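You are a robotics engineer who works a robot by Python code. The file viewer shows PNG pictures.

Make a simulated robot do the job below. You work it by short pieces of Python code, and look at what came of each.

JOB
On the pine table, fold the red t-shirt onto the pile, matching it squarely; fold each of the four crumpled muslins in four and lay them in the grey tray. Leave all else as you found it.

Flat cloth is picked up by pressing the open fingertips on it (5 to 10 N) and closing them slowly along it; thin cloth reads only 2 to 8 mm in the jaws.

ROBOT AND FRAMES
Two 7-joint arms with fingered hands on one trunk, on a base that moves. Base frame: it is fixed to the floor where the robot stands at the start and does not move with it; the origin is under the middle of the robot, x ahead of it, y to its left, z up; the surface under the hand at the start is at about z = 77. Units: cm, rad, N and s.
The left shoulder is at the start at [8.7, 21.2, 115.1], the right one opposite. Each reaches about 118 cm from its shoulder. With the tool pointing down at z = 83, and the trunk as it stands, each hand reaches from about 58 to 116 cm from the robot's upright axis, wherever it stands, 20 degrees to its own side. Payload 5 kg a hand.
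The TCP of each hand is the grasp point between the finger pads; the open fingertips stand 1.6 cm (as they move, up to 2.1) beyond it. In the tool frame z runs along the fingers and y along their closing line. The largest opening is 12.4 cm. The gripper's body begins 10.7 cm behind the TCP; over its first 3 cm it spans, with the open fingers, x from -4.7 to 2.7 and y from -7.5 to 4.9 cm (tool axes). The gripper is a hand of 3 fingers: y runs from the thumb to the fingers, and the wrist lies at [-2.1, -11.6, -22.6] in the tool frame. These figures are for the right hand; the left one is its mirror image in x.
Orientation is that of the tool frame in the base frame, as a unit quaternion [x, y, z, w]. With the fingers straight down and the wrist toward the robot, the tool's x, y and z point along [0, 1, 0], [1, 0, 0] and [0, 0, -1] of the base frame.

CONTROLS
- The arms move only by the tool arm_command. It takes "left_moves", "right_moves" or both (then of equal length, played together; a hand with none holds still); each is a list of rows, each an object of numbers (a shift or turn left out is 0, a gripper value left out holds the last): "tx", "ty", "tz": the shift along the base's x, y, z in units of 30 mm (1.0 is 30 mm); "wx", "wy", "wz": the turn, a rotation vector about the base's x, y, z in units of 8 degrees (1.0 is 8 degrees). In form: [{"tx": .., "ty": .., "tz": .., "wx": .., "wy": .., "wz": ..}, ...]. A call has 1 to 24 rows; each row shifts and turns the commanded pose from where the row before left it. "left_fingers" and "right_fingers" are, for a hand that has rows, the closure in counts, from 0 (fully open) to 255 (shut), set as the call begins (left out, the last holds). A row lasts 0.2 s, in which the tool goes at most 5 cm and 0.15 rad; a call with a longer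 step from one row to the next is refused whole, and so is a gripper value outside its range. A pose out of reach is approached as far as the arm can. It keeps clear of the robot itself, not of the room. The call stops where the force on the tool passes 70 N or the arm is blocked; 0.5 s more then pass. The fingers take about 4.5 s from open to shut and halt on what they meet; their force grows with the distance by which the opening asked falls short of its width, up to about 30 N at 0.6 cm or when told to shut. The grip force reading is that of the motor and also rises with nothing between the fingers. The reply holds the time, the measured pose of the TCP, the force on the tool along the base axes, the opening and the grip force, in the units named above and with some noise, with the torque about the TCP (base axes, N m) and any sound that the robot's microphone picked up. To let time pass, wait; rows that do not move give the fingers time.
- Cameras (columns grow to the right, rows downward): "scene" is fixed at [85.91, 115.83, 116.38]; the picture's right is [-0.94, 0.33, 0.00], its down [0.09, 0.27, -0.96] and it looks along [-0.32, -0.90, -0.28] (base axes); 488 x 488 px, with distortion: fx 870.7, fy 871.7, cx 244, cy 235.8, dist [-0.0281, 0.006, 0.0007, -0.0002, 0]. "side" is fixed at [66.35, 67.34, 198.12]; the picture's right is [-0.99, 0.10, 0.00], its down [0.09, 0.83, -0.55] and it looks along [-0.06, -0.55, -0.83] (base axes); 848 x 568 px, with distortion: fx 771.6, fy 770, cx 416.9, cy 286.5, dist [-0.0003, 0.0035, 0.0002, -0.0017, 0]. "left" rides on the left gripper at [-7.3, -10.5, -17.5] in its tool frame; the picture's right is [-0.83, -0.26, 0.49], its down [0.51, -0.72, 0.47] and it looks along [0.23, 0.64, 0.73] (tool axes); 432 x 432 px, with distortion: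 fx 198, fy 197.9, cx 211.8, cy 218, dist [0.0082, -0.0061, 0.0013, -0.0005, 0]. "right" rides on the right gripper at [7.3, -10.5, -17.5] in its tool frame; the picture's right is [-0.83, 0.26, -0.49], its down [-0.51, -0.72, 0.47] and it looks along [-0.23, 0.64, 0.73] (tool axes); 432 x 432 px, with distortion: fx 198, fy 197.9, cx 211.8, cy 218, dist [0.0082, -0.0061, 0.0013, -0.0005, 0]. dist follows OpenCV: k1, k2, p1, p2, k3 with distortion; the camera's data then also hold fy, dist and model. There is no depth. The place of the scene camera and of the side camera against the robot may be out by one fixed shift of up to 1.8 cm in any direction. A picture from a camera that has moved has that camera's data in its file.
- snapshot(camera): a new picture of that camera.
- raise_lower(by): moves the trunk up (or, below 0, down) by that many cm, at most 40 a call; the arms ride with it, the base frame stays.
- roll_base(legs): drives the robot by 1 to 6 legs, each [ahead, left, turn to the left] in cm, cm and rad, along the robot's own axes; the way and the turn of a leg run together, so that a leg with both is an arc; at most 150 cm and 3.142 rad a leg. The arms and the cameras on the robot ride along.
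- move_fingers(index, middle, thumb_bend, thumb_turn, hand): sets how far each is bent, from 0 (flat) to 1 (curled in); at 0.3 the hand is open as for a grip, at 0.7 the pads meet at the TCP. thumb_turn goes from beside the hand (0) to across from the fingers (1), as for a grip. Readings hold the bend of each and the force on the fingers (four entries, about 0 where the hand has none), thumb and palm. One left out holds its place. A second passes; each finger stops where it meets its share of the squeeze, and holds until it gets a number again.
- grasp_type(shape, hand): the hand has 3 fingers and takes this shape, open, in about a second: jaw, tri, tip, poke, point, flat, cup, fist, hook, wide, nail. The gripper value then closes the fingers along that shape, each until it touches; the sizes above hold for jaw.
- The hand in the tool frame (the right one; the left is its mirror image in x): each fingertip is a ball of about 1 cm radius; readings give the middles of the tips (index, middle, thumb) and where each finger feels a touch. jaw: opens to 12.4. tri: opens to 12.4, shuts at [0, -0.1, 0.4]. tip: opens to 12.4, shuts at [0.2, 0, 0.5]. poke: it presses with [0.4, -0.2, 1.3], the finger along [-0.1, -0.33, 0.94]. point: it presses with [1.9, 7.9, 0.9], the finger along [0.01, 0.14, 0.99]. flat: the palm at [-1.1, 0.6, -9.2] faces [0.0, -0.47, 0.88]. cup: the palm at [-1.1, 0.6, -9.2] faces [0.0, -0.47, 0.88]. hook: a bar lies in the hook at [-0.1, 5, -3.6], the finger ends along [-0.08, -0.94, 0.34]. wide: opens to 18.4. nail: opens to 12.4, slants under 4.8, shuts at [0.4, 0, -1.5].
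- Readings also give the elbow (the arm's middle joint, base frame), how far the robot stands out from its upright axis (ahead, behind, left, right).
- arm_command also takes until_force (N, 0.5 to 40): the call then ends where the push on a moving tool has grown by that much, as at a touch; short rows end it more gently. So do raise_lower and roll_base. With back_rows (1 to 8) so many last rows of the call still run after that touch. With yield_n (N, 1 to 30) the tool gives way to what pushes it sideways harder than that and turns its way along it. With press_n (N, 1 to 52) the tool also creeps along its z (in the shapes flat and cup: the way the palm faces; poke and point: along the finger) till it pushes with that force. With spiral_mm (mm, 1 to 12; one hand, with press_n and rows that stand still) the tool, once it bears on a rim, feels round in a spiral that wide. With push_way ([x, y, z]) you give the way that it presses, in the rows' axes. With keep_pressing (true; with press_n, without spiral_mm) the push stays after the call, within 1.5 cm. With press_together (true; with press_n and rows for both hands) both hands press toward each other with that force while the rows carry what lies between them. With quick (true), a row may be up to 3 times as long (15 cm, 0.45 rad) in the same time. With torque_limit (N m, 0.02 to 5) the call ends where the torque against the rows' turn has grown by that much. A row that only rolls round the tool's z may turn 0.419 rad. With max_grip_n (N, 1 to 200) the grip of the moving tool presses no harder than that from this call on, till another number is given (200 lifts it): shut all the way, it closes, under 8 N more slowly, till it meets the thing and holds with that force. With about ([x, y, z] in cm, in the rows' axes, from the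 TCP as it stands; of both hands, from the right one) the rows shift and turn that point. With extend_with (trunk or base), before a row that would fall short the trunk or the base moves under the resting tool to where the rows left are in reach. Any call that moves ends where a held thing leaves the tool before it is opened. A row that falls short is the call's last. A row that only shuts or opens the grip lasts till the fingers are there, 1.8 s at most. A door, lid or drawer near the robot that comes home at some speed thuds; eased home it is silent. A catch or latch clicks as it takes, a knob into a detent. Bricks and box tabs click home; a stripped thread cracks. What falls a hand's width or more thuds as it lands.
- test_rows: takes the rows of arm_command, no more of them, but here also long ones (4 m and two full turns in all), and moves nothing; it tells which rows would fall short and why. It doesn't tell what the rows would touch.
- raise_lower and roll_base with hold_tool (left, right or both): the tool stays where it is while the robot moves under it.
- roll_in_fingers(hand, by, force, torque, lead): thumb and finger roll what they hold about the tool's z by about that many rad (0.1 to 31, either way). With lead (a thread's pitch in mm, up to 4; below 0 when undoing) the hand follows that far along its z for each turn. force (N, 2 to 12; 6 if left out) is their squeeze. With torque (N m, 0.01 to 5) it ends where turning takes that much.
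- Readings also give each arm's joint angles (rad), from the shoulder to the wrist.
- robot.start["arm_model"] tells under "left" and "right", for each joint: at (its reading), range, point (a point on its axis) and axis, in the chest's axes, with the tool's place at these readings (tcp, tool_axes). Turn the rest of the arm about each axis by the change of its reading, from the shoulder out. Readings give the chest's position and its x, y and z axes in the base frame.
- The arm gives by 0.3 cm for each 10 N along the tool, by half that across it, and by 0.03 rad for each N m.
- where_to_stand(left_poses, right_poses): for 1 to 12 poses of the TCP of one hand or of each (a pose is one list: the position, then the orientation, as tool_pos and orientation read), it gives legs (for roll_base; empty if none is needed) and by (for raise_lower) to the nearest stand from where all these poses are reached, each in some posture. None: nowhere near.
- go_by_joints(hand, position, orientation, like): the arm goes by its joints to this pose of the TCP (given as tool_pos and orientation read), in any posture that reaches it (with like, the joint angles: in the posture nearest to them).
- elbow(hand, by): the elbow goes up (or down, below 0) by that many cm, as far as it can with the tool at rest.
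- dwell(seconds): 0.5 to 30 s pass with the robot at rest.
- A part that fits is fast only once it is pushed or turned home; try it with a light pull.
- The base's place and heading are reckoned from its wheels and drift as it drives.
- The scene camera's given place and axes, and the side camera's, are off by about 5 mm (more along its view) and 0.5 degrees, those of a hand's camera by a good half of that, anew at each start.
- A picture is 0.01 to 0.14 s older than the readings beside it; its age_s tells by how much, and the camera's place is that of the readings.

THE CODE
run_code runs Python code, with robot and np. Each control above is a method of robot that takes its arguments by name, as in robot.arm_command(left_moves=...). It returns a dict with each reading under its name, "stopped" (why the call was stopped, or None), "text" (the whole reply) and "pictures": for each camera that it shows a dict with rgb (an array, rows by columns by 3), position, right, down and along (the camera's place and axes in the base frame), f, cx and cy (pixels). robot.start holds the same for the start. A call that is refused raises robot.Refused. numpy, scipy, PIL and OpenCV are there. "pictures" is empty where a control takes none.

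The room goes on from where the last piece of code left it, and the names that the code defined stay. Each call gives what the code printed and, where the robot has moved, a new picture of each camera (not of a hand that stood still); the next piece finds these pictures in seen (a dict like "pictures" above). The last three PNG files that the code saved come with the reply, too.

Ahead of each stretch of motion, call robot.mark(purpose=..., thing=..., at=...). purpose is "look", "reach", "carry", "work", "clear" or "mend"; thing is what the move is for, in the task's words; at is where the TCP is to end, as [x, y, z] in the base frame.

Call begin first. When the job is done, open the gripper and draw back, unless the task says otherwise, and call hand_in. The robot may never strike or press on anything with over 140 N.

Request:
begin()

```text
The code runs in /workdir/runs/start0.
clock: 0.0
left_tool_pos: [72.72, 30.53, 96.69]
left_orientation: [0.71, 0.705, -0.001, -0.002]
left_contact_force: [0.0, 0.0, 0.0]
left_torque: [0.0, 0.0, 0.0]
left_opening: 12.38
left_gripper_force: 0.1
left_shape: jaw
left_bend: [0.3, 0.3, 0.3, 0.97]
left_finger forces: [0.1, 0.0, 0.0, 0.0, 0.1, 0.0]
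left_fingertips: [[-0.92, 7.09, 0.45], [1.64, 7.17, 0.5], [0.03, -7.13, 0.2]]
left_joint angles: [1.344, 0.864, -0.419, 2.053, 0.845, -1.698, 0.627]
left_elbow: [33.5, 56.61, 94.3]
right_tool_pos: [78.89, -31.56, 88.97]
right_orientation: [0.708, 0.706, 0.001, -0.001]
right_contact_force: [0.0, 0.0, 0.0]
right_torque: [0.0, 0.0, 0.0]
right_opening: 12.38
right_gripper_force: 0.0
right_shape: jaw
right_bend: [0.3, 0.3, 0.3, 0.97]
right_finger forces: [0.0, 0.0, 0.0, 0.0, 0.0, 0.0]
right_fingertips: [[0.87, 7.12, 0.41], [-1.53, 7.17, 0.51], [0.02, -7.19, 0.25]]
right_joint angles: [1.319, 0.838, -0.518, 1.883, 0.766, -1.51, 0.581]
right_elbow: [33.6, -55.6, 92.7]
trunk travel left (down, up): [-34.4, 22.0]
robot x, y, heading: [-0.25, 0.1, -0.003]
stands out: [88.0, 29.0, 66.0, 65.0]
chest position: [7.04, -0.0, 116.21]
chest axes: [[0.8398, 0.0, -0.5428], [0.0, 1.0, 0.0], [0.5428, 0.0, 0.8398]]
at 0 s; pictures: scene, right, left, side
```

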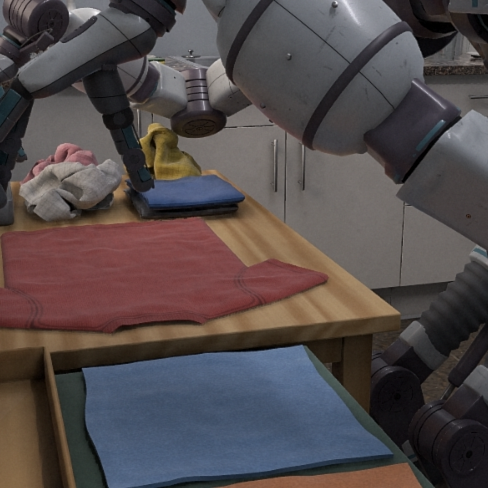

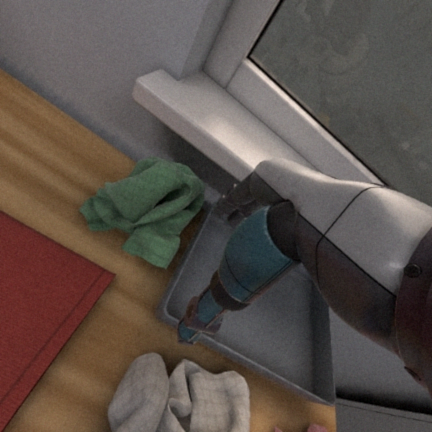

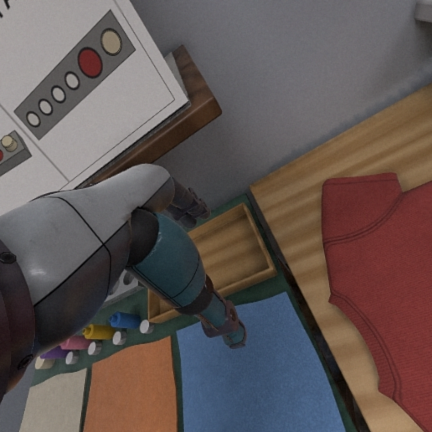

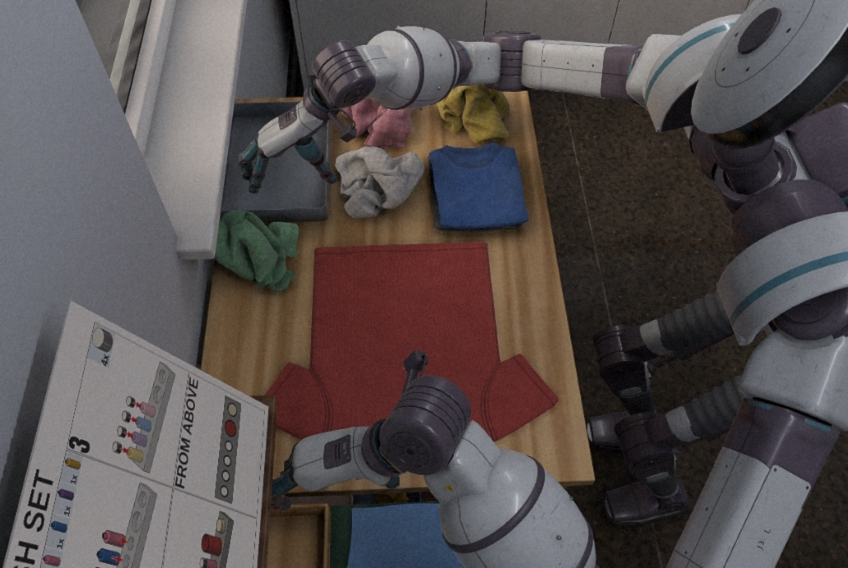

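```python
import numpy as np, cv2, json
from PIL import Image
print(robot.start.keys())
P=robot.start['pictures']
for k,v in P.items():
    print(k,{a:(b if a!='rgb' else b.shape) for a,b in v.items()})
print(robot.start['arm_model'])
def save(img,name,scale=1,crop=None):
    a=img
    if crop: a=a[crop[1]:crop[3],crop[0]:crop[2]]
    a=cv2.resize(np.ascontiguousarray(a),None,fx=scale,fy=scale,interpolation=cv2.INTER_CUBIC)
    Image.fromarray(a).save(name)
save(P['side']['rgb'],'side.png',2.5,(150,50,650,568))
save(P['scene']['rgb'],'scene.png',2.5)
```

```text
dict_keys(['stopped', 'text', 'clock', 'left_tool_pos', 'left_orientation', 'left_contact_force', 'left_torque', 'left_opening', 'left_gripper_force', 'left_shape', 'left_bend', 'left_finger forces', 'left_fingertips', 'left_joint angles', 'left_elbow', 'right_tool_pos', 'right_orientation', 'right_contact_force', 'right_torque', 'right_opening', 'right_gripper_force', 'right_shape', 'right_bend', 'right_finger forces', 'right_fingertips', 'right_joint angles', 'right_elbow', 'trunk travel left (down, up)', 'robot x, y, heading', 'stands out', 'chest position', 'chest axes', 'pictures', 'arm_model'])
scene {'position': array([ 85.91, 115.83, 116.38]), 'right': array([-0.9427,  0.3335,  0.    ]), 'down': array([ 0.0938,  0.2651, -0.9596]), 'along': array([-0.32  , -0.9047, -0.2813]), 'f': 870.7, 'cx': 244.0, 'cy': 235.8, 'fy': 871.7, 'dist': array([-0.0281,  0.006 ,  0.0007, -0.0002,  0.    ]), 'model': 'radial', 'age_s': 0.03, 'rgb': (488, 488, 3)}
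right {'position': array([ 68.52, -24.27, 106.48]), 'right': array([ 0.2591, -0.8323,  0.4902]), 'down': array([-0.7233, -0.5035, -0.4726]), 'along': array([ 0.6401, -0.2321, -0.7324]), 'f': 198.0, 'cx': 211.8, 'cy': 218.0, 'fy': 197.9, 'dist': array([ 0.0082, -0.0061,  0.0013, -0.0005,  0.    ]), 'model': 'radial', 'age_s': 0.05, 'rgb': (432, 432, 3)}
left {'position': array([ 62.18,  23.26, 114.16]), 'right': array([-0.2681, -0.8278, -0.4929]), 'down': array([-0.7202,  0.5121, -0.4682]), 'along': array([ 0.6399,  0.2295, -0.7334]), 'f': 198.0, 'cx': 211.8, 'cy': 218.0, 'fy': 197.9, 'dist': array([ 0.0082, -0.0061,  0.0013, -0.0005,  0.    ]), 'model': 'radial', 'age_s': 0.031, 'rgb': (432, 432, 3)}
side {'position': array([ 66.35,  67.34, 198.12]), 'right': array([-0.9945,  0.1049,  0.    ]), 'down': array([ 0.0873,  0.8279, -0.5541]), 'along': array([-0.0581, -0.551 , -0.8325]), 'f': 771.6, 'cx': 416.9, 'cy': 286.5, 'fy': 770.0, 'dist': array([-0.0003,  0.0035,  0.0002, -0.0017,  0.    ]), 'model': 'radial', 'age_s': 0.048, 'rgb': (568, 848, 3)}
{'left': {'at': [1.34443, 0.86394, -0.41923, 2.05233, 0.84544, -1.69908, 0.62675], 'range': [[-1.15192, 2.96706], [-0.40143, 2.56563], [-2.56563, 2.56563], [0.03491, 2.51327], [-2.86234, 2.86234], [-2.00713, 2.00713], [-3.00197, 3.00197]], 'point': [[2.0, 12.79, 0.0], [2.0, 21.17, 0.0], [11.08, 32.09, -2.09], [34.1, 56.6, -4.03], [39.15, 50.29, 8.11], [43.83, 32.68, 31.98], [48.99, 32.67, 30.07]], 'axis': [[0.0, -1.0, 0.0], [0.2244, 0.0, 0.9745], [-0.6329, -0.7604, 0.1457], [0.5855, -0.5932, -0.5525], [-0.1558, 0.5865, -0.7948], [-0.2069, -0.8062, -0.5543], [-0.938, 0.0024, 0.3466]], 'slides': [False, False, False, False, False, False, False], 'tcp': [65.76, 30.52, 19.25], 'tool_axes': [[0.0044, 1.0, 0.0051], [0.8413, -0.0065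, 0.5405], [0.5405, 0.0019, -0.8413]]}, 'right': {'at': [1.31877, 0.83811, -0.51749, 1.88391, 0.7655, -1.50919, 0.58102], 'range': [[-1.15192, 2.96706], [-0.40143, 2.56563], [-2.56563, 2.56563], [0.03491, 2.51327], [-2.86234, 2.86234], [-2.00713, 2.00713], [-3.00197, 3.00197]], 'point': [[2.0, -12.8, 0.0], [2.0, -21.17, 0.0], [11.3, -31.84, -2.39], [35.05, -55.55, -5.29], [42.77, -50.04, 5.78], [53.15, -33.71, 28.75], [58.31, -33.71, 26.86]], 'axis': [[0.0, -1.0, 0.0], [-0.2493, 0.0, -0.9684], [0.6478, -0.7434, -0.1668], [-0.5023, -0.5813, 0.6402], [0.3455, 0.5438, 0.7648], [0.1871, -0.8386, 0.5117], [0.9391, -0.0002, -0.3436]], 'slides': [False, False, False, False, False, False, False], 'tcp': [75.12, -31.56, 16.11], 'tool_axes': [[0.0018, 1.0, 0.0044], [0.8396, -0.004, 0.5432], [0.5432, 0.0027, -0.8396]]}}
at 0 s; pictures: side.png, scene.png
```

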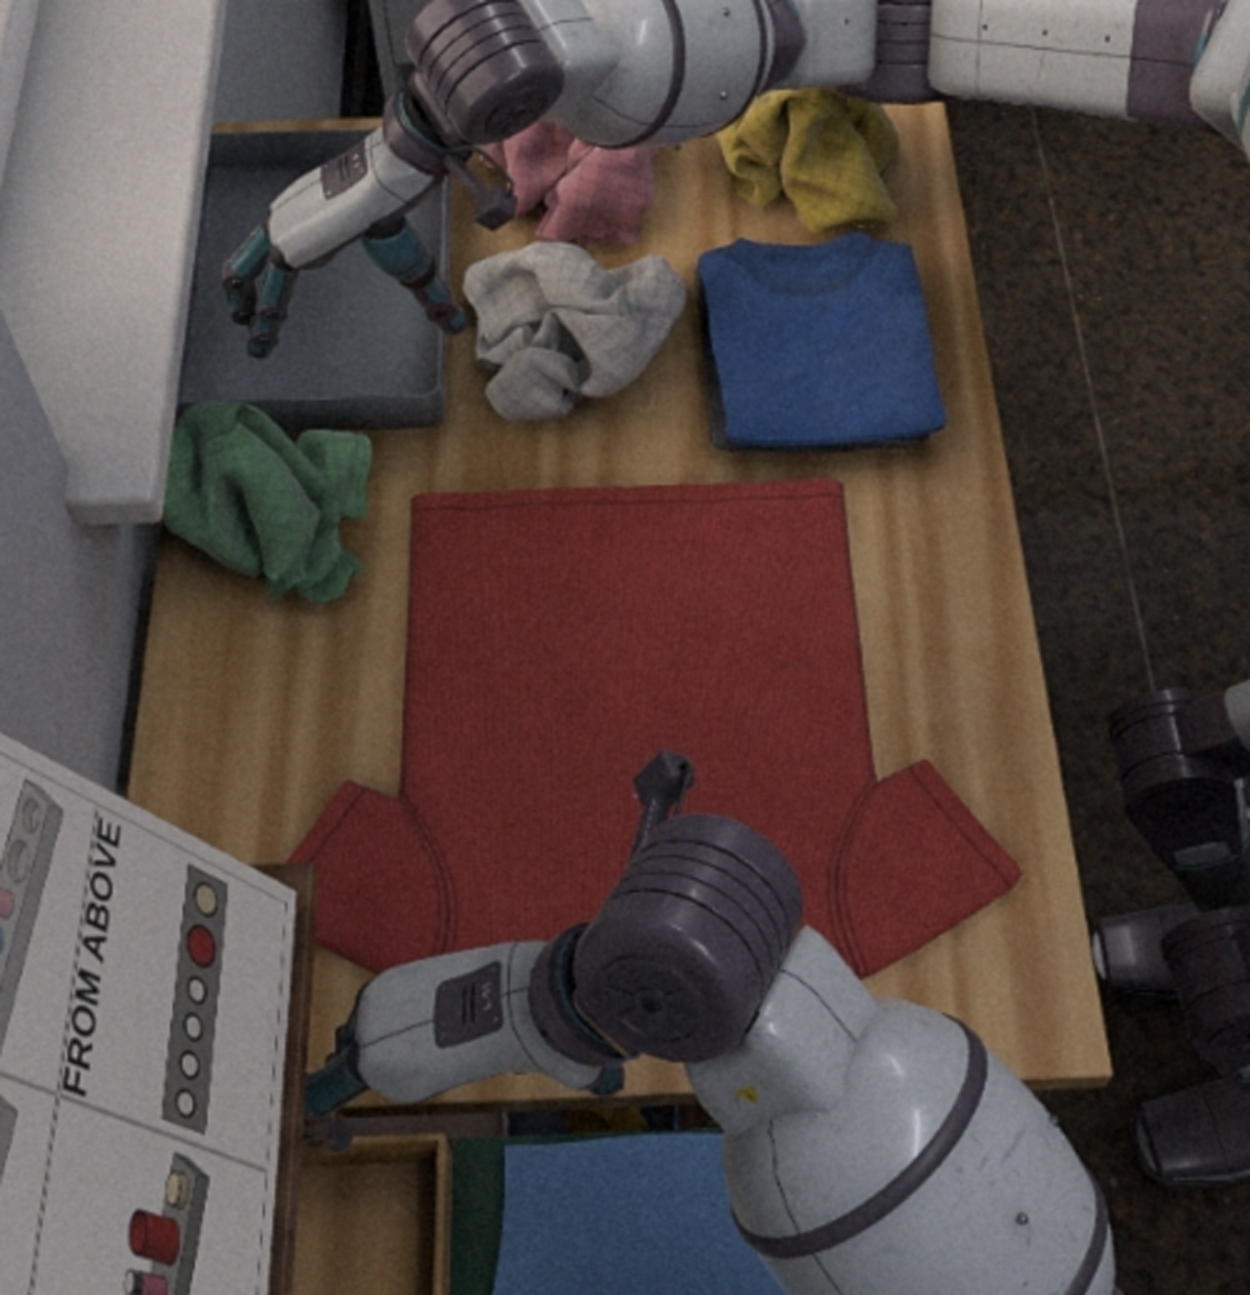

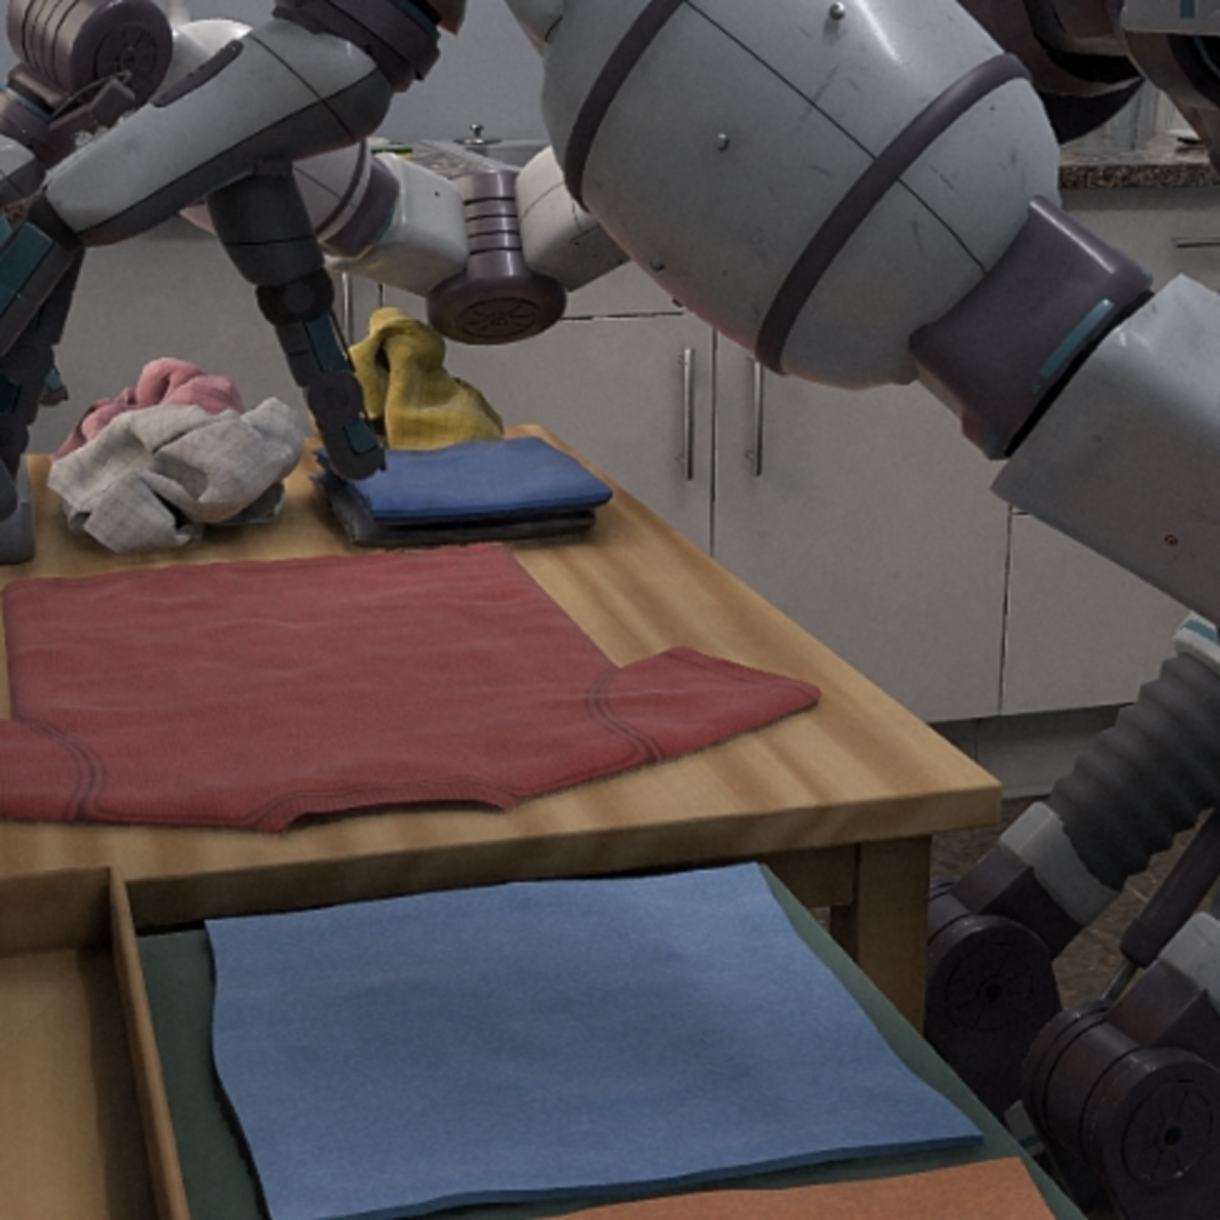

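```python
def K_(c): return np.array([[c['f'],0,c['cx']],[0,c.get('fy',c['f']),c['cy']],[0,0,1.]])
def R_(c): return np.array([c['right'],c['down'],c['along']])
def ray(c,u,v):
    p=cv2.undistortPoints(np.array([[[u,v]]],float),K_(c),np.array(c['dist'],float))[0,0]
    d=R_(c).T@np.array([p[0],p[1],1.]); return d/np.linalg.norm(d)
def onz(c,u,v,z=77.):
    d=ray(c,u,v); o=np.array(c['position']); return o+d*(z-o[2])/d[2]
def proj(c,X):
    X=np.asarray(X,float).reshape(-1,3)
    Y=(X-np.array(c['position']))@R_(c).T
    x=Y[:,0]/Y[:,2]; y=Y[:,1]/Y[:,2]
    k1,k2,p1,p2,k3=c['dist']; r2=x*x+y*y
    f=1+k1*r2+k2*r2**2+k3*r2**3
    xd=x*f+2*p1*x*y+p2*(r2+2*x*x); yd=y*f+p1*(r2+2*y*y)+2*p2*x*y
    uv=np.stack([xd*c['f']+c['cx'],yd*c.get('fy',c['f'])+c['cy']],1)
    uv[(Y[:,2]<=0)|(r2>4)]=-1000
    return uv
def tri(obs):
    A=np.zeros((3,3));b=np.zeros(3)
    for c,u,v in obs:
        d=ray(c,u,v);M=np.eye(3)-np.outer(d,d);A+=M;b+=M@np.array(c['position'])
    X=np.linalg.solve(A,b)
    e=[np.linalg.norm(np.cross(X-np.array(c['position']),ray(c,u,v))) for c,u,v in obs]
    return X.round(2),np.round(e,2)
def ortho(c,name=None,z=77.,xr=(25,105),yr=(-80,40),s=10,grid=5,gain=1.3,pts=None):
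    # up = +x, left = +y
    xs=np.arange(xr[1],xr[0],-1/s); ys=np.arange(yr[1],yr[0],-1/s)
    X,Y=np.meshgrid(xs,ys,indexing='ij')
    uv=proj(c,np.stack([X.ravel(),Y.ravel(),np.full(X.size,z)],1)).reshape(X.shape+(2,)).astype(np.float32)
    im=cv2.remap(c['rgb'],uv[...,0],uv[...,1],cv2.INTER_CUBIC)
    im=np.clip(im.astype(float)*gain,0,255).astype(np.uint8)
    if grid:
        ov=im.copy()
        for x in range(int(np.ceil(xr[0]/grid))*grid,int(xr[1])+1,grid):
            r=int(round((xr[1]-x)*s)); cv2.line(ov,(0,r),(im.shape[1],r),(255,255,255),1)
        for y in range(int(np.ceil(yr[0]/grid))*grid,int(yr[1])+1,grid):
            q=int(round((yr[1]-y)*s)); cv2.line(ov,(q,0),(q,im.shape[0]),(255,255,255),1)
        im=cv2.addWeighted(ov,0.25,im,0.75,0)
        for x in range(int(np.ceil(xr[0]/grid))*grid,int(xr[1])+1,grid):
            r=int(round((xr[1]-x)*s)); cv2.putText(im,str(x),(2,r-2),0,0.45,(255,255,0),1)
        for y in range(int(np.ceil(yr[0]/grid))*grid,int(yr[1])+1,grid):
            q=int(round((yr[1]-y)*s)); cv2.putText(im,str(y),(q+2,12),0,0.45,(255,255,0),1)
    if pts is not None:
        for p in pts: cv2.circle(im,(int((yr[1]-p[1])*s),int((xr[1]-p[0])*s)),4,(0,255,255),1)
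    if name: Image.fromarray(im).save(name)
    return im
S=P['side'];C=P['scene']
def sd(u,v): return (S,150+(u+.5)/2.5-.5,50+(v+.5)/2.5-.5)
def sc(u,v): return (C,(u+.5)/2.5-.5,(v+.5)/2.5-.5)
print('table corner',tri([sd(1111,1075),sc(1000,785)]))
print('table far corner',tri([sd(945,102),sc(540,425)]))
print('sleeve tip',tri([sd(1021,876),sc(820,692)]))
print('sleeve tip2',tri([sd(926,760),sc(682,647)]))
print('hem near',tri([sd(841,481),sc(503,545)]))
print('hem far',tri([sd(413,495),sc(5,582)]))
print('pile c',tri([sd(945,425),sc(611,492)]))
print('pile c',tri([sd(727,443),sc(378,517)]))
print('hem far w/ right',tri([sd(413,495),(P['right'],115,274)]))
print('hem far r',onz(P['right'],115,274))
print('left sleeve',tri([sd(352,781),(P['left'],396,173)]))
ortho(S,'o1.png'); ortho(P['right'],'o2.png'); ortho(P['left'],'o3.png')
```

```text
table corner (array([33.64, 27.3 , 76.75]), array([0.42, 0.42]))
table far corner (array([ 27.74, -64.82,  76.04]), array([0.88, 0.88]))
sleeve tip (array([36.79, 13.03, 77.35]), array([0.52, 0.52]))
sleeve tip2 (array([41.51,  3.65, 77.6 ]), array([0.3, 0.3]))
hem near (array([ 44.18, -21.74,  77.48]), array([0.83, 0.83]))
hem far (array([ 77.28, -23.75,  77.47]), array([0.6, 0.6]))
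pile c (array([ 35.53, -24.52,  79.87]), array([0.67, 0.67]))
pile c (array([ 52.49, -24.78,  79.43]), array([0.48, 0.48]))
hem far w/ right (array([ 76.64, -23.45,  77.67]), array([0.03, 0.03]))
hem far r [ 76.79954325 -23.42758615  77.        ]
left sleeve (array([82.01, -0.14, 75.38]), array([0.08, 0.08]))
at 0 s; pictures: o1.png, o2.png, o3.png
```

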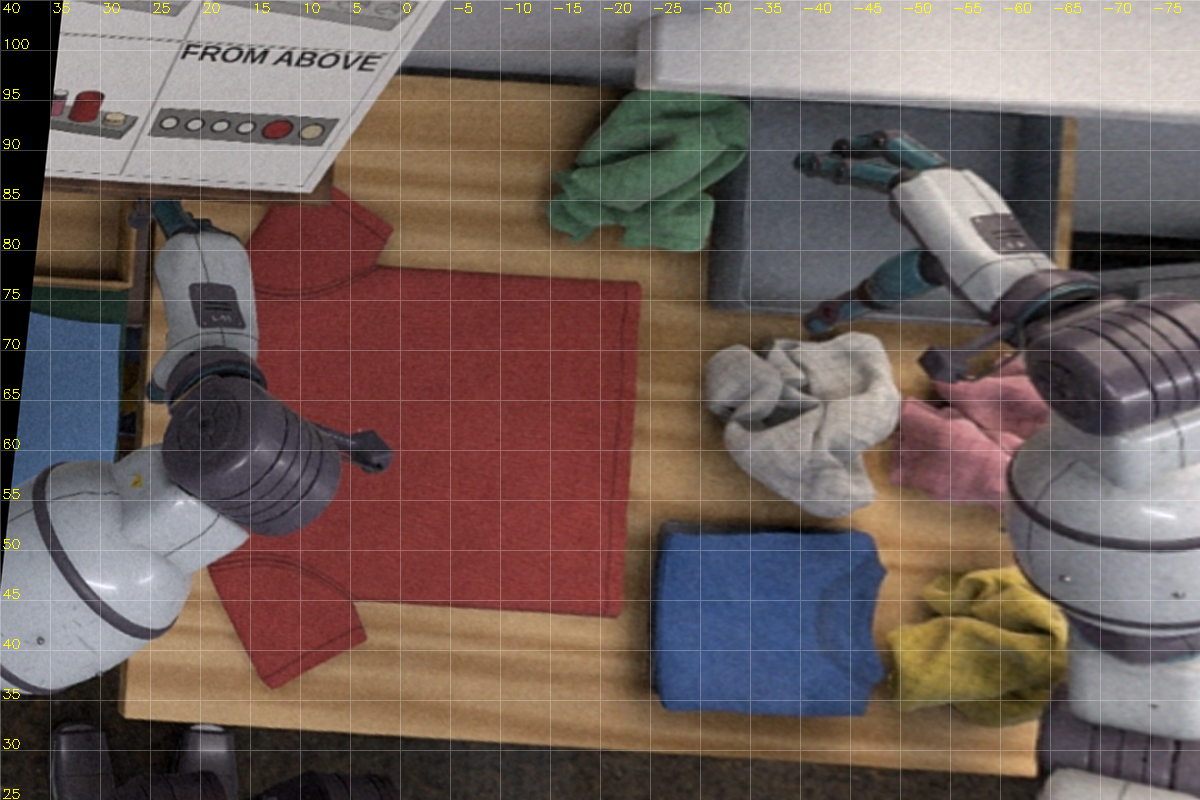

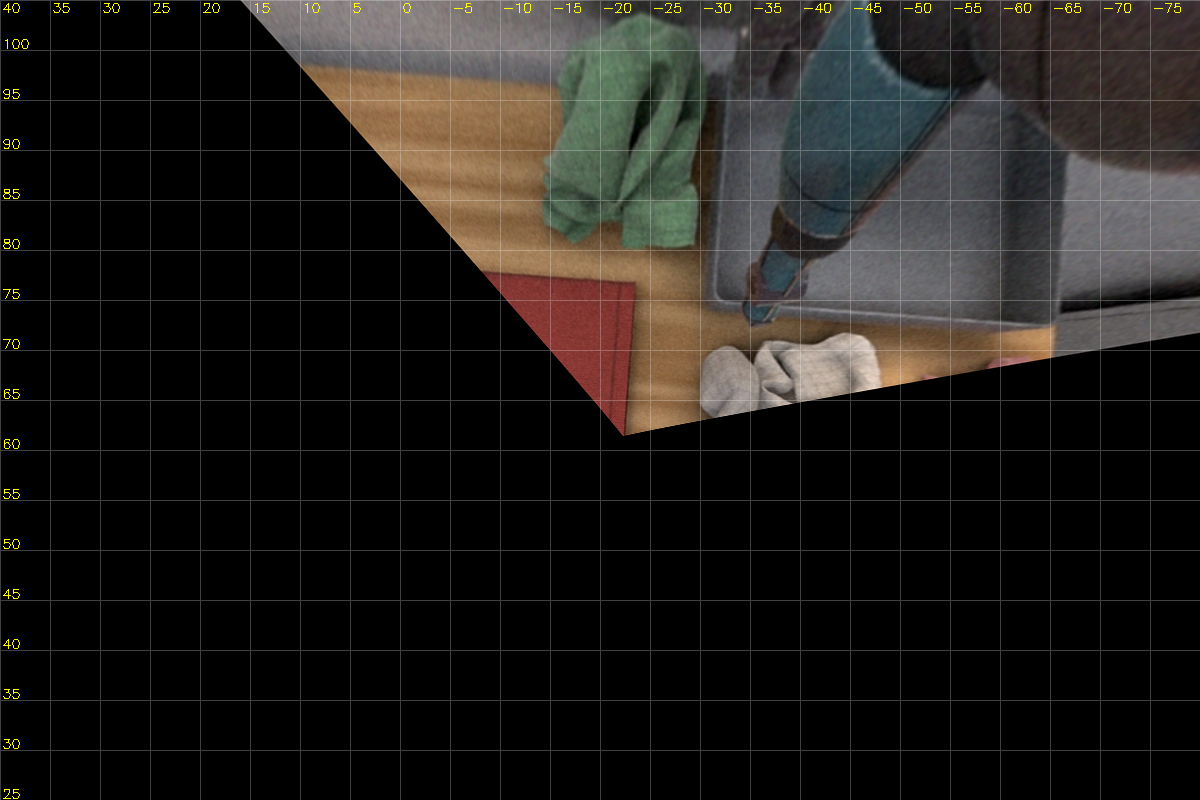

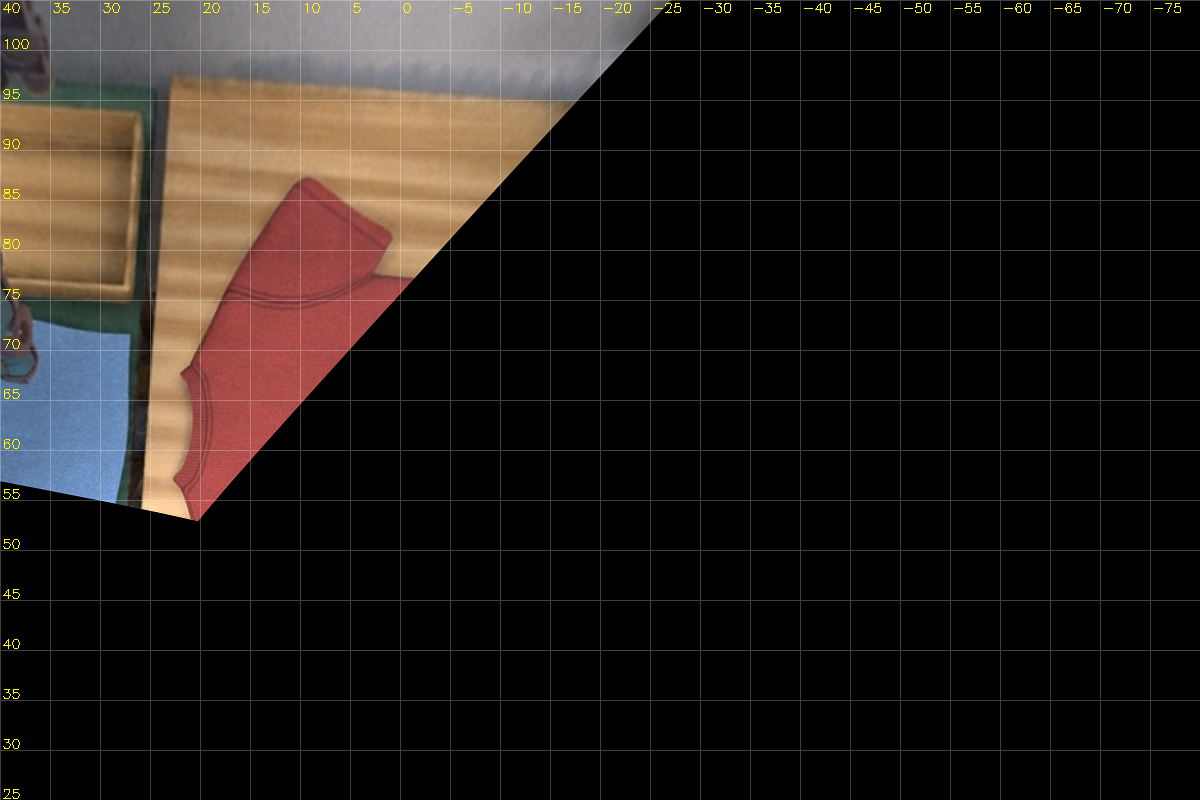

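```python
import time
save(P['right']['rgb'],'r.png',2.8); save(P['left']['rgb'],'l.png',2.8)
# average several snapshots for less grain
def snap(cam,n=1):
    ims=[]
    for i in range(n):
        r=robot.snapshot(camera=cam); c=r['pictures'][cam]; ims.append(c['rgb'].astype(float))
    c=dict(c); c['rgb']=np.mean(ims,0).round().astype(np.uint8); return c
t=time.time(); S2=snap('side',4); print(time.time()-t)
save(np.clip(S2['rgb']*1.4,0,255).astype(np.uint8),'side.png',4,(200,70,550,310))
print([m for m in dir(robot) if not m.startswith('_')])
```

```text
2.1633400917053223
['Refused', 'start']
at 0 s; pictures: r.png, l.png, side.png
```

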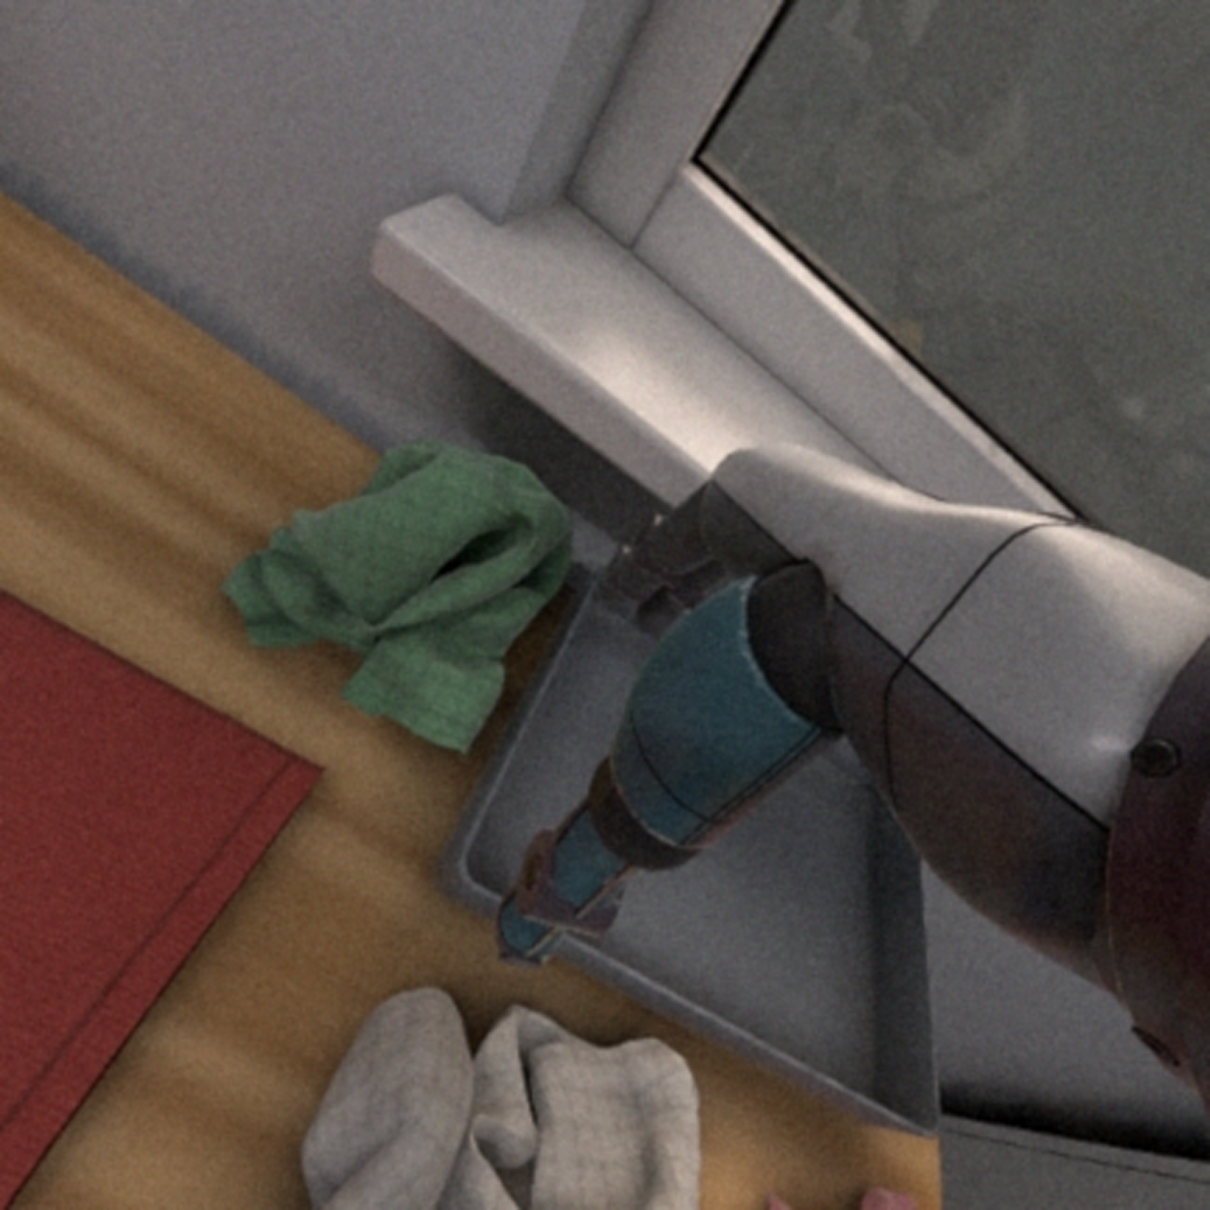

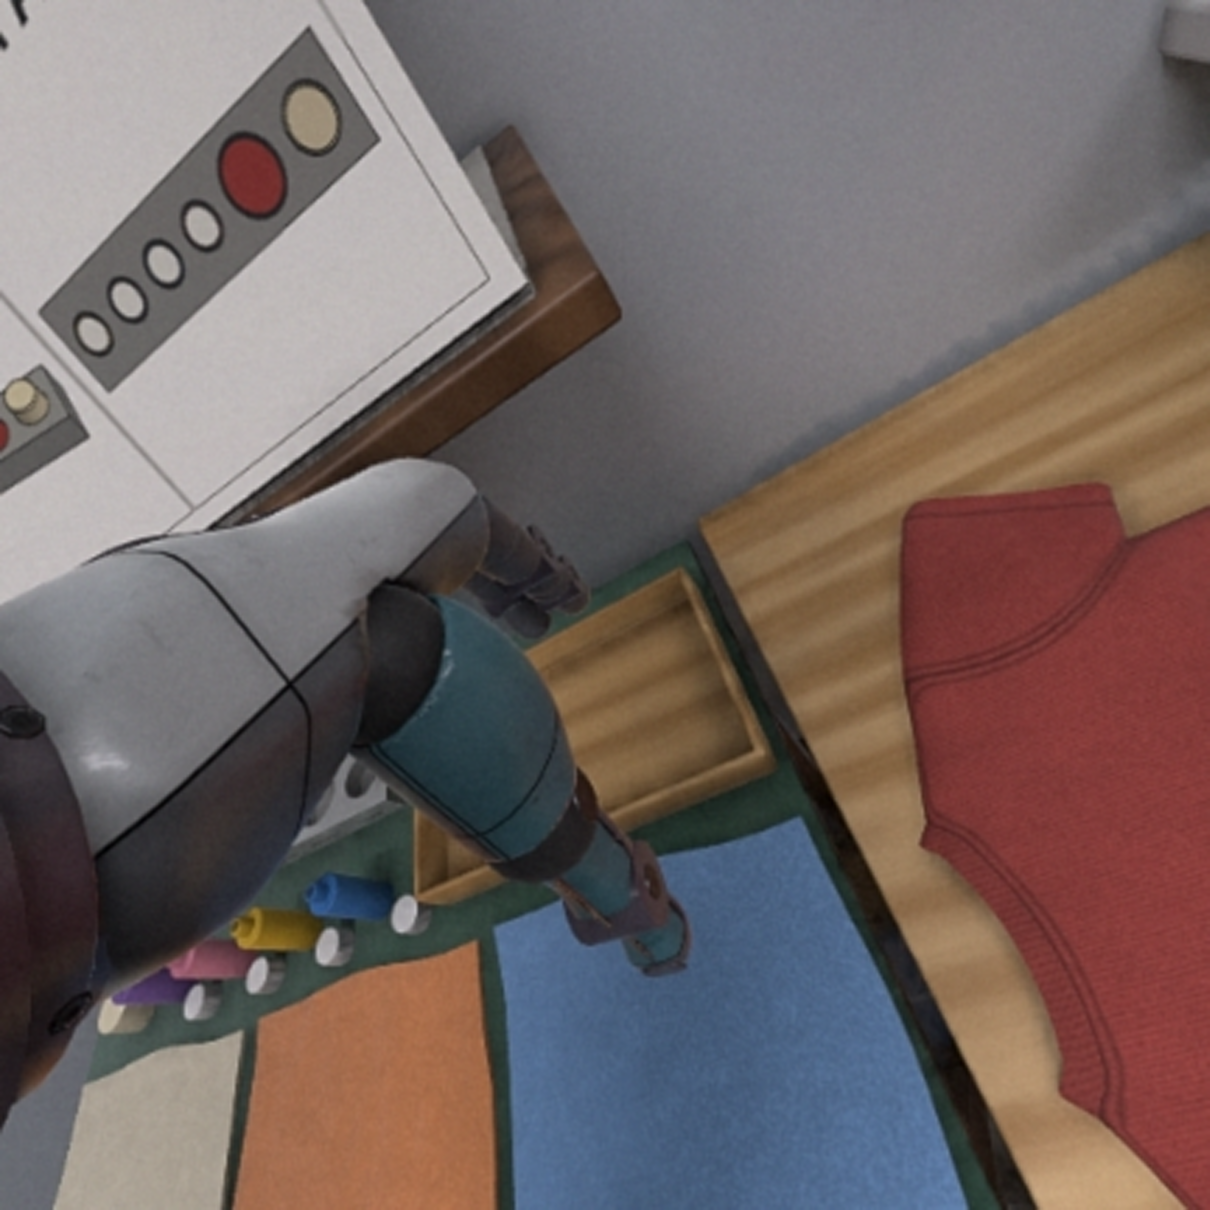

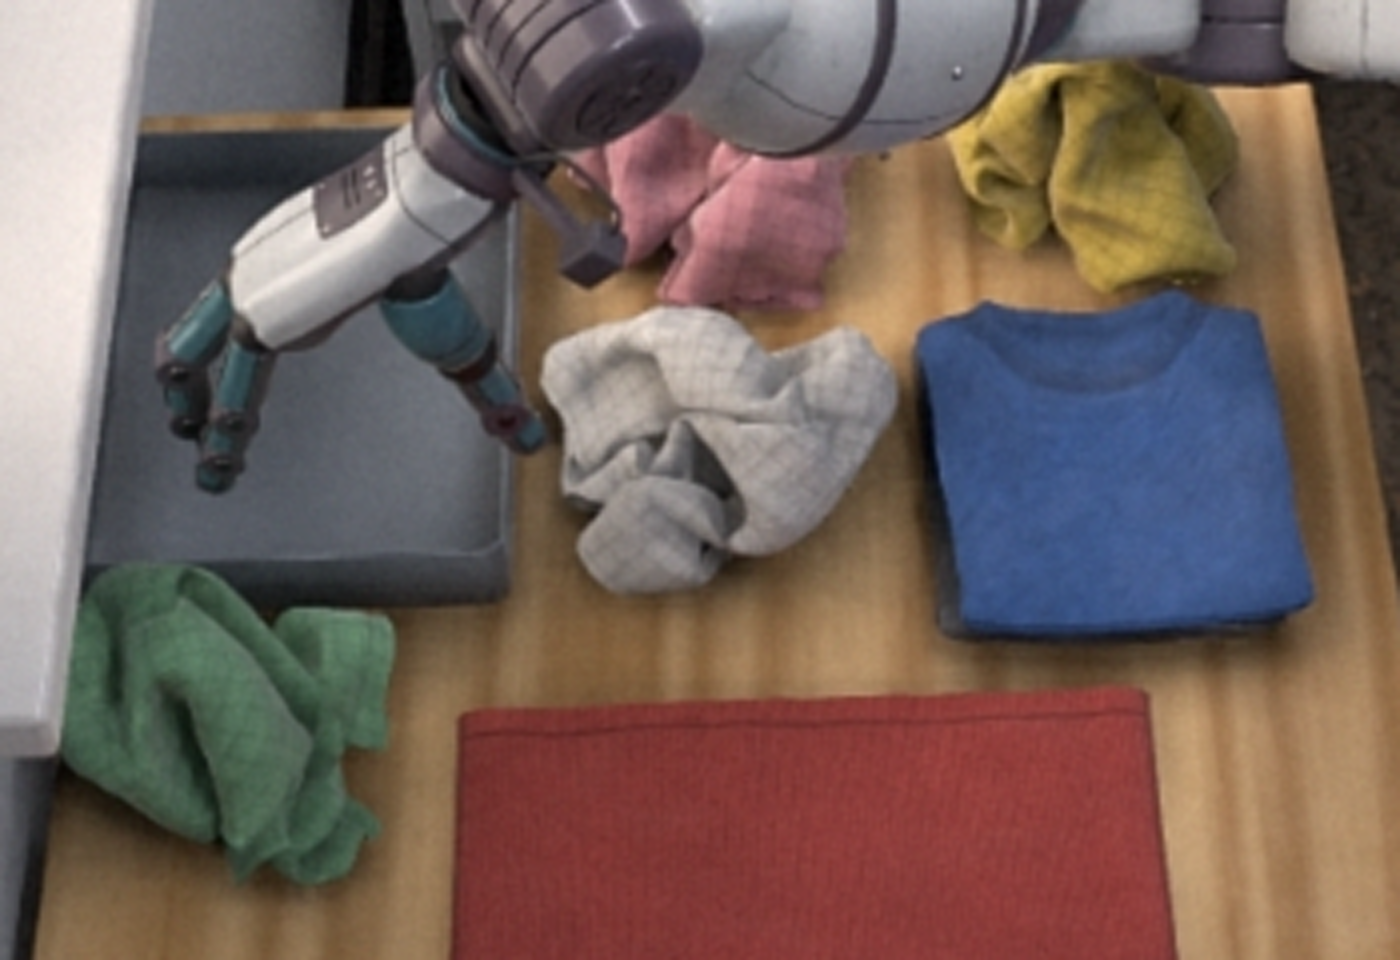

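```python
RR=P['right'];LL=P['left']
def rr(u,v): return (RR,(u+.5)/2.8-.5,(v+.5)/2.8-.5)
def ll(u,v): return (LL,(u+.5)/2.8-.5,(v+.5)/2.8-.5)
def s4(u,v): return (S,200+(u+.5)/4-.5,70+(v+.5)/4-.5)
print('sill top corner',tri([sd(163,497),rr(384,222)]))
print('sill bottom corner',tri([sd(160,521),rr(374,272)]))
print('sill wall corner',tri([sd(68,500),rr(452,196)]))
print('shelf corner',tri([sd(314,865),ll(598,270)]))
print('poster corner',tri([sd(297,890),ll(533,290)]))
print('tray corner',tri([s4(505,548),rr(463,880)]))
print('tray corner far',tri([s4(518,125),rr(935,1132)]))
print('tray corner back',onz(*rr(590,572),80.5))
print('green corner',tri([s4(390,615),rr(465,750)]),tri([s4(385,748),rr(343,695)]))
from scipy.spatial.transform import Rotation as Ro
from scipy.optimize import least_squares
AM=robot.start['arm_model']
def fk(hand,q,chest):
    m=AM[hand]; Rr=np.eye(3); t=np.zeros(3); pts=[]
    for i in range(7):
        p=np.array(m['point'][i]); a=np.array(m['axis'][i]); a=a/np.linalg.norm(a)
        pts.append(Rr@p+t)
        Ri=Ro.from_rotvec(a*(q[i]-m['at'][i])).as_matrix()
        t=t+Rr@(p-Ri@p); Rr=Rr@Ri
    tcp=Rr@np.array(m['tcp'])+t; A=Rr@np.array(m['tool_axes']).T
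    cp,cA=chest; cA=np.array(cA).T
    return cA@tcp+cp, cA@A, (np.array(pts)@cA.T+cp)
st=robot.start
ch=(np.array(st['chest position']),st['chest axes'])
for h in ('left','right'):
    p,A,pts=fk(h,st[h+'_joint angles'],ch); print(p.round(2),A.round(3),pts.round(1))
print(st['text'])
```

```text
sill top corner (array([ 92.46, -14.03,  92.8 ]), array([0.36, 0.36]))
sill bottom corner (array([ 93.15, -13.86,  90.21]), array([0.27, 0.27]))
sill wall corner (array([ 98.75, -14.41,  92.67]), array([0.21, 0.21]))
shelf corner (array([ 80.07,  21.8 , 106.7 ]), array([0.08, 0.08]))
poster corner (array([ 80.82,  23.58, 107.21]), array([0.1, 0.1]))
tray corner (array([ 73.96, -30.92,  80.84]), array([0.04, 0.04]))
tray corner far (array([ 72.23, -62.38,  79.13]), array([0.14, 0.14]))
tray corner back [ 94.02699843 -31.31537234  80.5       ]
green corner (array([ 79.9 , -28.96,  78.84]), array([0.07, 0.07])) (array([ 80.47, -22.3 ,  76.87]), array([0.02, 0.02]))
[72.72 30.5  96.69] [[ 0.007  1.    -0.001]
 [ 1.    -0.007  0.002]
 [ 0.002 -0.001 -1.   ]] [[  8.7  12.8 115.1]
 [  8.7  21.2 115.1]
 [ 15.2  32.1 108.4]
 [ 33.5  56.6  94.3]
 [ 44.3  50.3 101.8]
 [ 61.2  32.7 119.3]
 [ 64.5  32.7 114.9]]
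[ 78.86 -31.57  88.92] [[ 0.004  1.    -0.001]
 [ 1.    -0.004  0.003]
 [ 0.003 -0.001 -1.   ]] [[  8.7 -12.8 115.1]
 [  8.7 -21.2 115.1]
 [ 15.2 -31.8 108.1]
 [ 33.6 -55.5  92.7]
 [ 46.1 -50.   97.8]
 [ 67.3 -33.7 111.5]
 [ 70.6 -33.7 107.1]]
clock: 0.0
left_tool_pos: [72.72, 30.53, 96.69]
left_orientation: [0.71, 0.705, -0.001, -0.002]
left_contact_force: [0.0, 0.0, 0.0]
left_torque: [0.0, 0.0, 0.0]
left_opening: 12.38
left_gripper_force: 0.1
left_shape: jaw
left_bend: [0.3, 0.3, 0.3, 0.97]
left_finger forces: [0.1, 0.0, 0.0, 0.0, 0.1, 0.0]
left_fingertips: [[-0.92, 7.09, 0.45], [1.64, 7.17, 0.5], [0.03, -7.13, 0.2]]
left_joint angles: [1.344, 0.864, -0.419, 2.053, 0.845, -1.698, 0.627]
left_elbow: [33.5, 56.61, 94.3]
right_tool_pos: [78.89, -31.56, 88.97]
right_orientation: [0.708, 0.706, 0.001, -0.001]
right_contact_force: [0.0, 0.0, 0.0]
right_torque: [0.0, 0.0, 0.0]
right_opening: 12.38
right_gripper_force: 0.0
right_shape: jaw
right_bend: [0.3, 0.3, 0.3, 0.97]
right_finger forces: [0.0, 0.0, 0.0, 0.0, 0.0, 0.0]
right_fingertips: [[0.87, 7.12, 0.41], [-1.53, 7.17, 0.51], [0.02, -7.19, 0.25]]
right_joint angles: [1.319, 0.838, -0.518, 1.883, 0.766, -1.51, 0.581]
right_elbow: [33.6, -55.6, 92.7]
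trunk travel left (down, up): [-34.4, 22.0]
robot x, y, heading: [-0.25, 0.1, -0.003]
stands out: [88.0, 29.0, 66.0, 65.0]
chest position: [7.04, -0.0, 116.21]
chest axes: [[0.8398, 0.0, -0.5428], [0.0, 1.0, 0.0], [0.5428, 0.0, 0.8398]]
at 0 s; pictures: none, as the robot has not moved
```

```python
R0=np.array([[0,1,0],[1,0,0],[0,0,-1.]]).T
def Rt(yaw,pitch=0,roll=0):
    # yaw: direction of tool y (deg); pitch>0: fingers point toward +tool y side (forward); roll>0 fingers point to left
    return Ro.from_euler('z',yaw,degrees=True).as_matrix()@Ro.from_euler('y',-pitch,degrees=True).as_matrix()@Ro.from_euler('x',roll,degrees=True).as_matrix()@R0
def pose(p,R): return [float(v) for v in p]+[float(v) for v in Ro.from_matrix(R).as_quat()]
def wts(L,Rr):
    kw={}
    if L: kw['left_poses']=[pose(p,Rt(y)) for p,y in L]
    if Rr: kw['right_poses']=[pose(p,Rt(y)) for p,y in Rr]
    r=robot.where_to_stand(**kw); print(r['text'][:600]); return r
r=wts([((37,13,78.5),0),((87,9,78.5),0)],[((44,-21,78.5),0),((77,-23,78.5),0)])
r=wts([((37,13,78.5),-30),((87,9,78.5),-30),((52,-25,82),-60)],[((44,-21,78.5),0),((77,-23,78.5),0),((36,-25,82),60),((41,-56,82),0),((84,-54,80),0)])
r=wts([((37,13,78.5),-60),((87,9,78.5),-30),((52,-25,82),-60),((84,-38,80),-45)],[((44,-21,78.5),30),((77,-23,78.5),0),((36,-25,82),60),((41,-56,82),0),((84,-54,80),0)])
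print({k:v for k,v in r.items() if k!='text'})
```

```text
legs: [[7.5, 0.0, 0.0]]
by: 20.0
legs: [[15.0, 0.0, 0.0]]
by: 20.0
legs: [[15.0, -22.5, 0.0]]
by: 20.0
{'stopped': None, 'legs': [[15.0, -22.5, 0.0]], 'by': 20.0, 'pictures': {}}
at 0 s; pictures: scene, side
```

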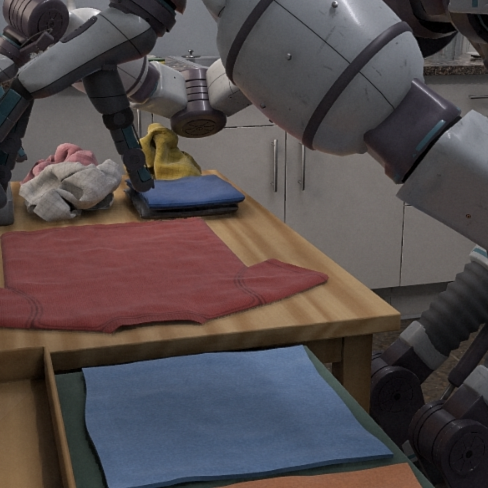

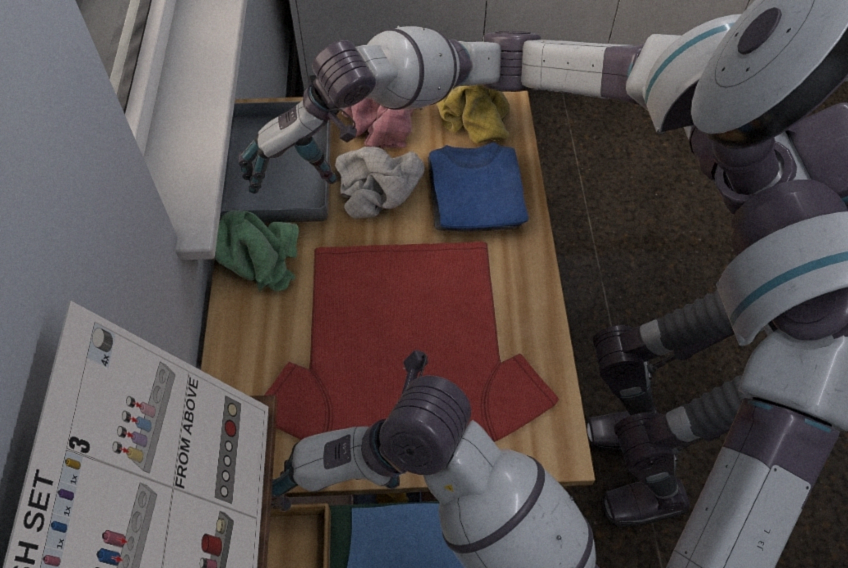

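```python
print('toe',onz(S,587,430,5),onz(S,605,505,5))
print('knee',tri([(S,640,440),(C,470,455)]),tri([(S,617,350),(C,397,397)]))
LAST={'r':robot.start}
def keep(r):
    if 'left_tool_pos' in r: LAST['r']=r
    return r
def brief(r,h=None):
    out=['t=%.1f'%r['clock'],'stop=%s'%r['stopped']]
    for k in (['left','right'] if h is None else [h]):
        out.append('\n %s p=%s F=%s open=%.2f gf=%.1f ff=%s elb=%s'%(k[0],r[k+'_tool_pos'],r[k+'_contact_force'],r[k+'_opening'],r[k+'_gripper_force'],r[k+'_finger forces'],np.round(r[k+'_elbow']).tolist()))
    for k in r:
        if 'sound' in k or 'heard' in k: out.append('\n %s: %s'%(k,r[k]))
    print(' '.join(out))
robot.mark(purpose='reach',thing='red t-shirt',at=[44,-20,82])
r=keep(robot.raise_lower(by=20,hold_tool='both')); print(r['text'])
```

```text
toe [12.41709919 -9.72911458  5.        ] [12.47076927 10.69802971  5.        ]
knee (array([10.93,  9.49, 42.69]), array([1.43, 1.43])) (array([ 10.85, -13.2 ,  42.21]), array([0.69, 0.69]))
clock: 3.7
left_tool_pos: [72.67, 30.52, 96.58]
left_orientation: [0.71, 0.705, -0.001, -0.002]
left_contact_force: [0.0, 0.0, 0.1]
left_torque: [-0.01, 0.01, 0.0]
left_opening: 12.38
left_gripper_force: 0.0
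left_shape: jaw
left_bend: [0.3, 0.3, 0.3, 0.97]
left_finger forces: [0.1, 0.0, 0.0, 0.0, 0.0, 0.0]
left_fingertips: [[-0.92, 7.09, 0.45], [1.64, 7.17, 0.5], [0.03, -7.13, 0.2]]
left_joint angles: [0.813, 0.826, -0.611, 1.813, 0.653, -1.295, 0.607]
left_elbow: [23.98, 54.92, 109.8]
right_tool_pos: [78.87, -31.57, 88.84]
right_orientation: [0.709, 0.705, 0.001, -0.001]
right_contact_force: [-0.3, 0.1, 0.2]
right_torque: [-0.02, -0.05, -0.03]
right_opening: 12.38
right_gripper_force: 0.1
right_shape: jaw
right_bend: [0.3, 0.3, 0.3, 0.97]
right_finger forces: [0.0, 0.1, 0.0, 0.0, 0.0, 0.0]
right_fingertips: [[0.87, 7.12, 0.41], [-1.53, 7.17, 0.51], [0.02, -7.19, 0.25]]
right_joint angles: [0.867, 0.745, -0.71, 1.553, 0.625, -1.115, 0.553]
right_elbow: [27.01, -51.9, 108.69]
trunk travel left (down, up): [-54.4, 2.0]
robot x, y, heading: [-0.24, 0.1, -0.003]
stands out: [88.0, 26.0, 65.0, 62.0]
chest position: [0.26, -0.01, 136.41]
chest axes: [[0.9792, 0.0, -0.2031], [0.0, 1.0, 0.0], [0.2031, 0.0, 0.9792]]
at 4 s; pictures: scene, side
```

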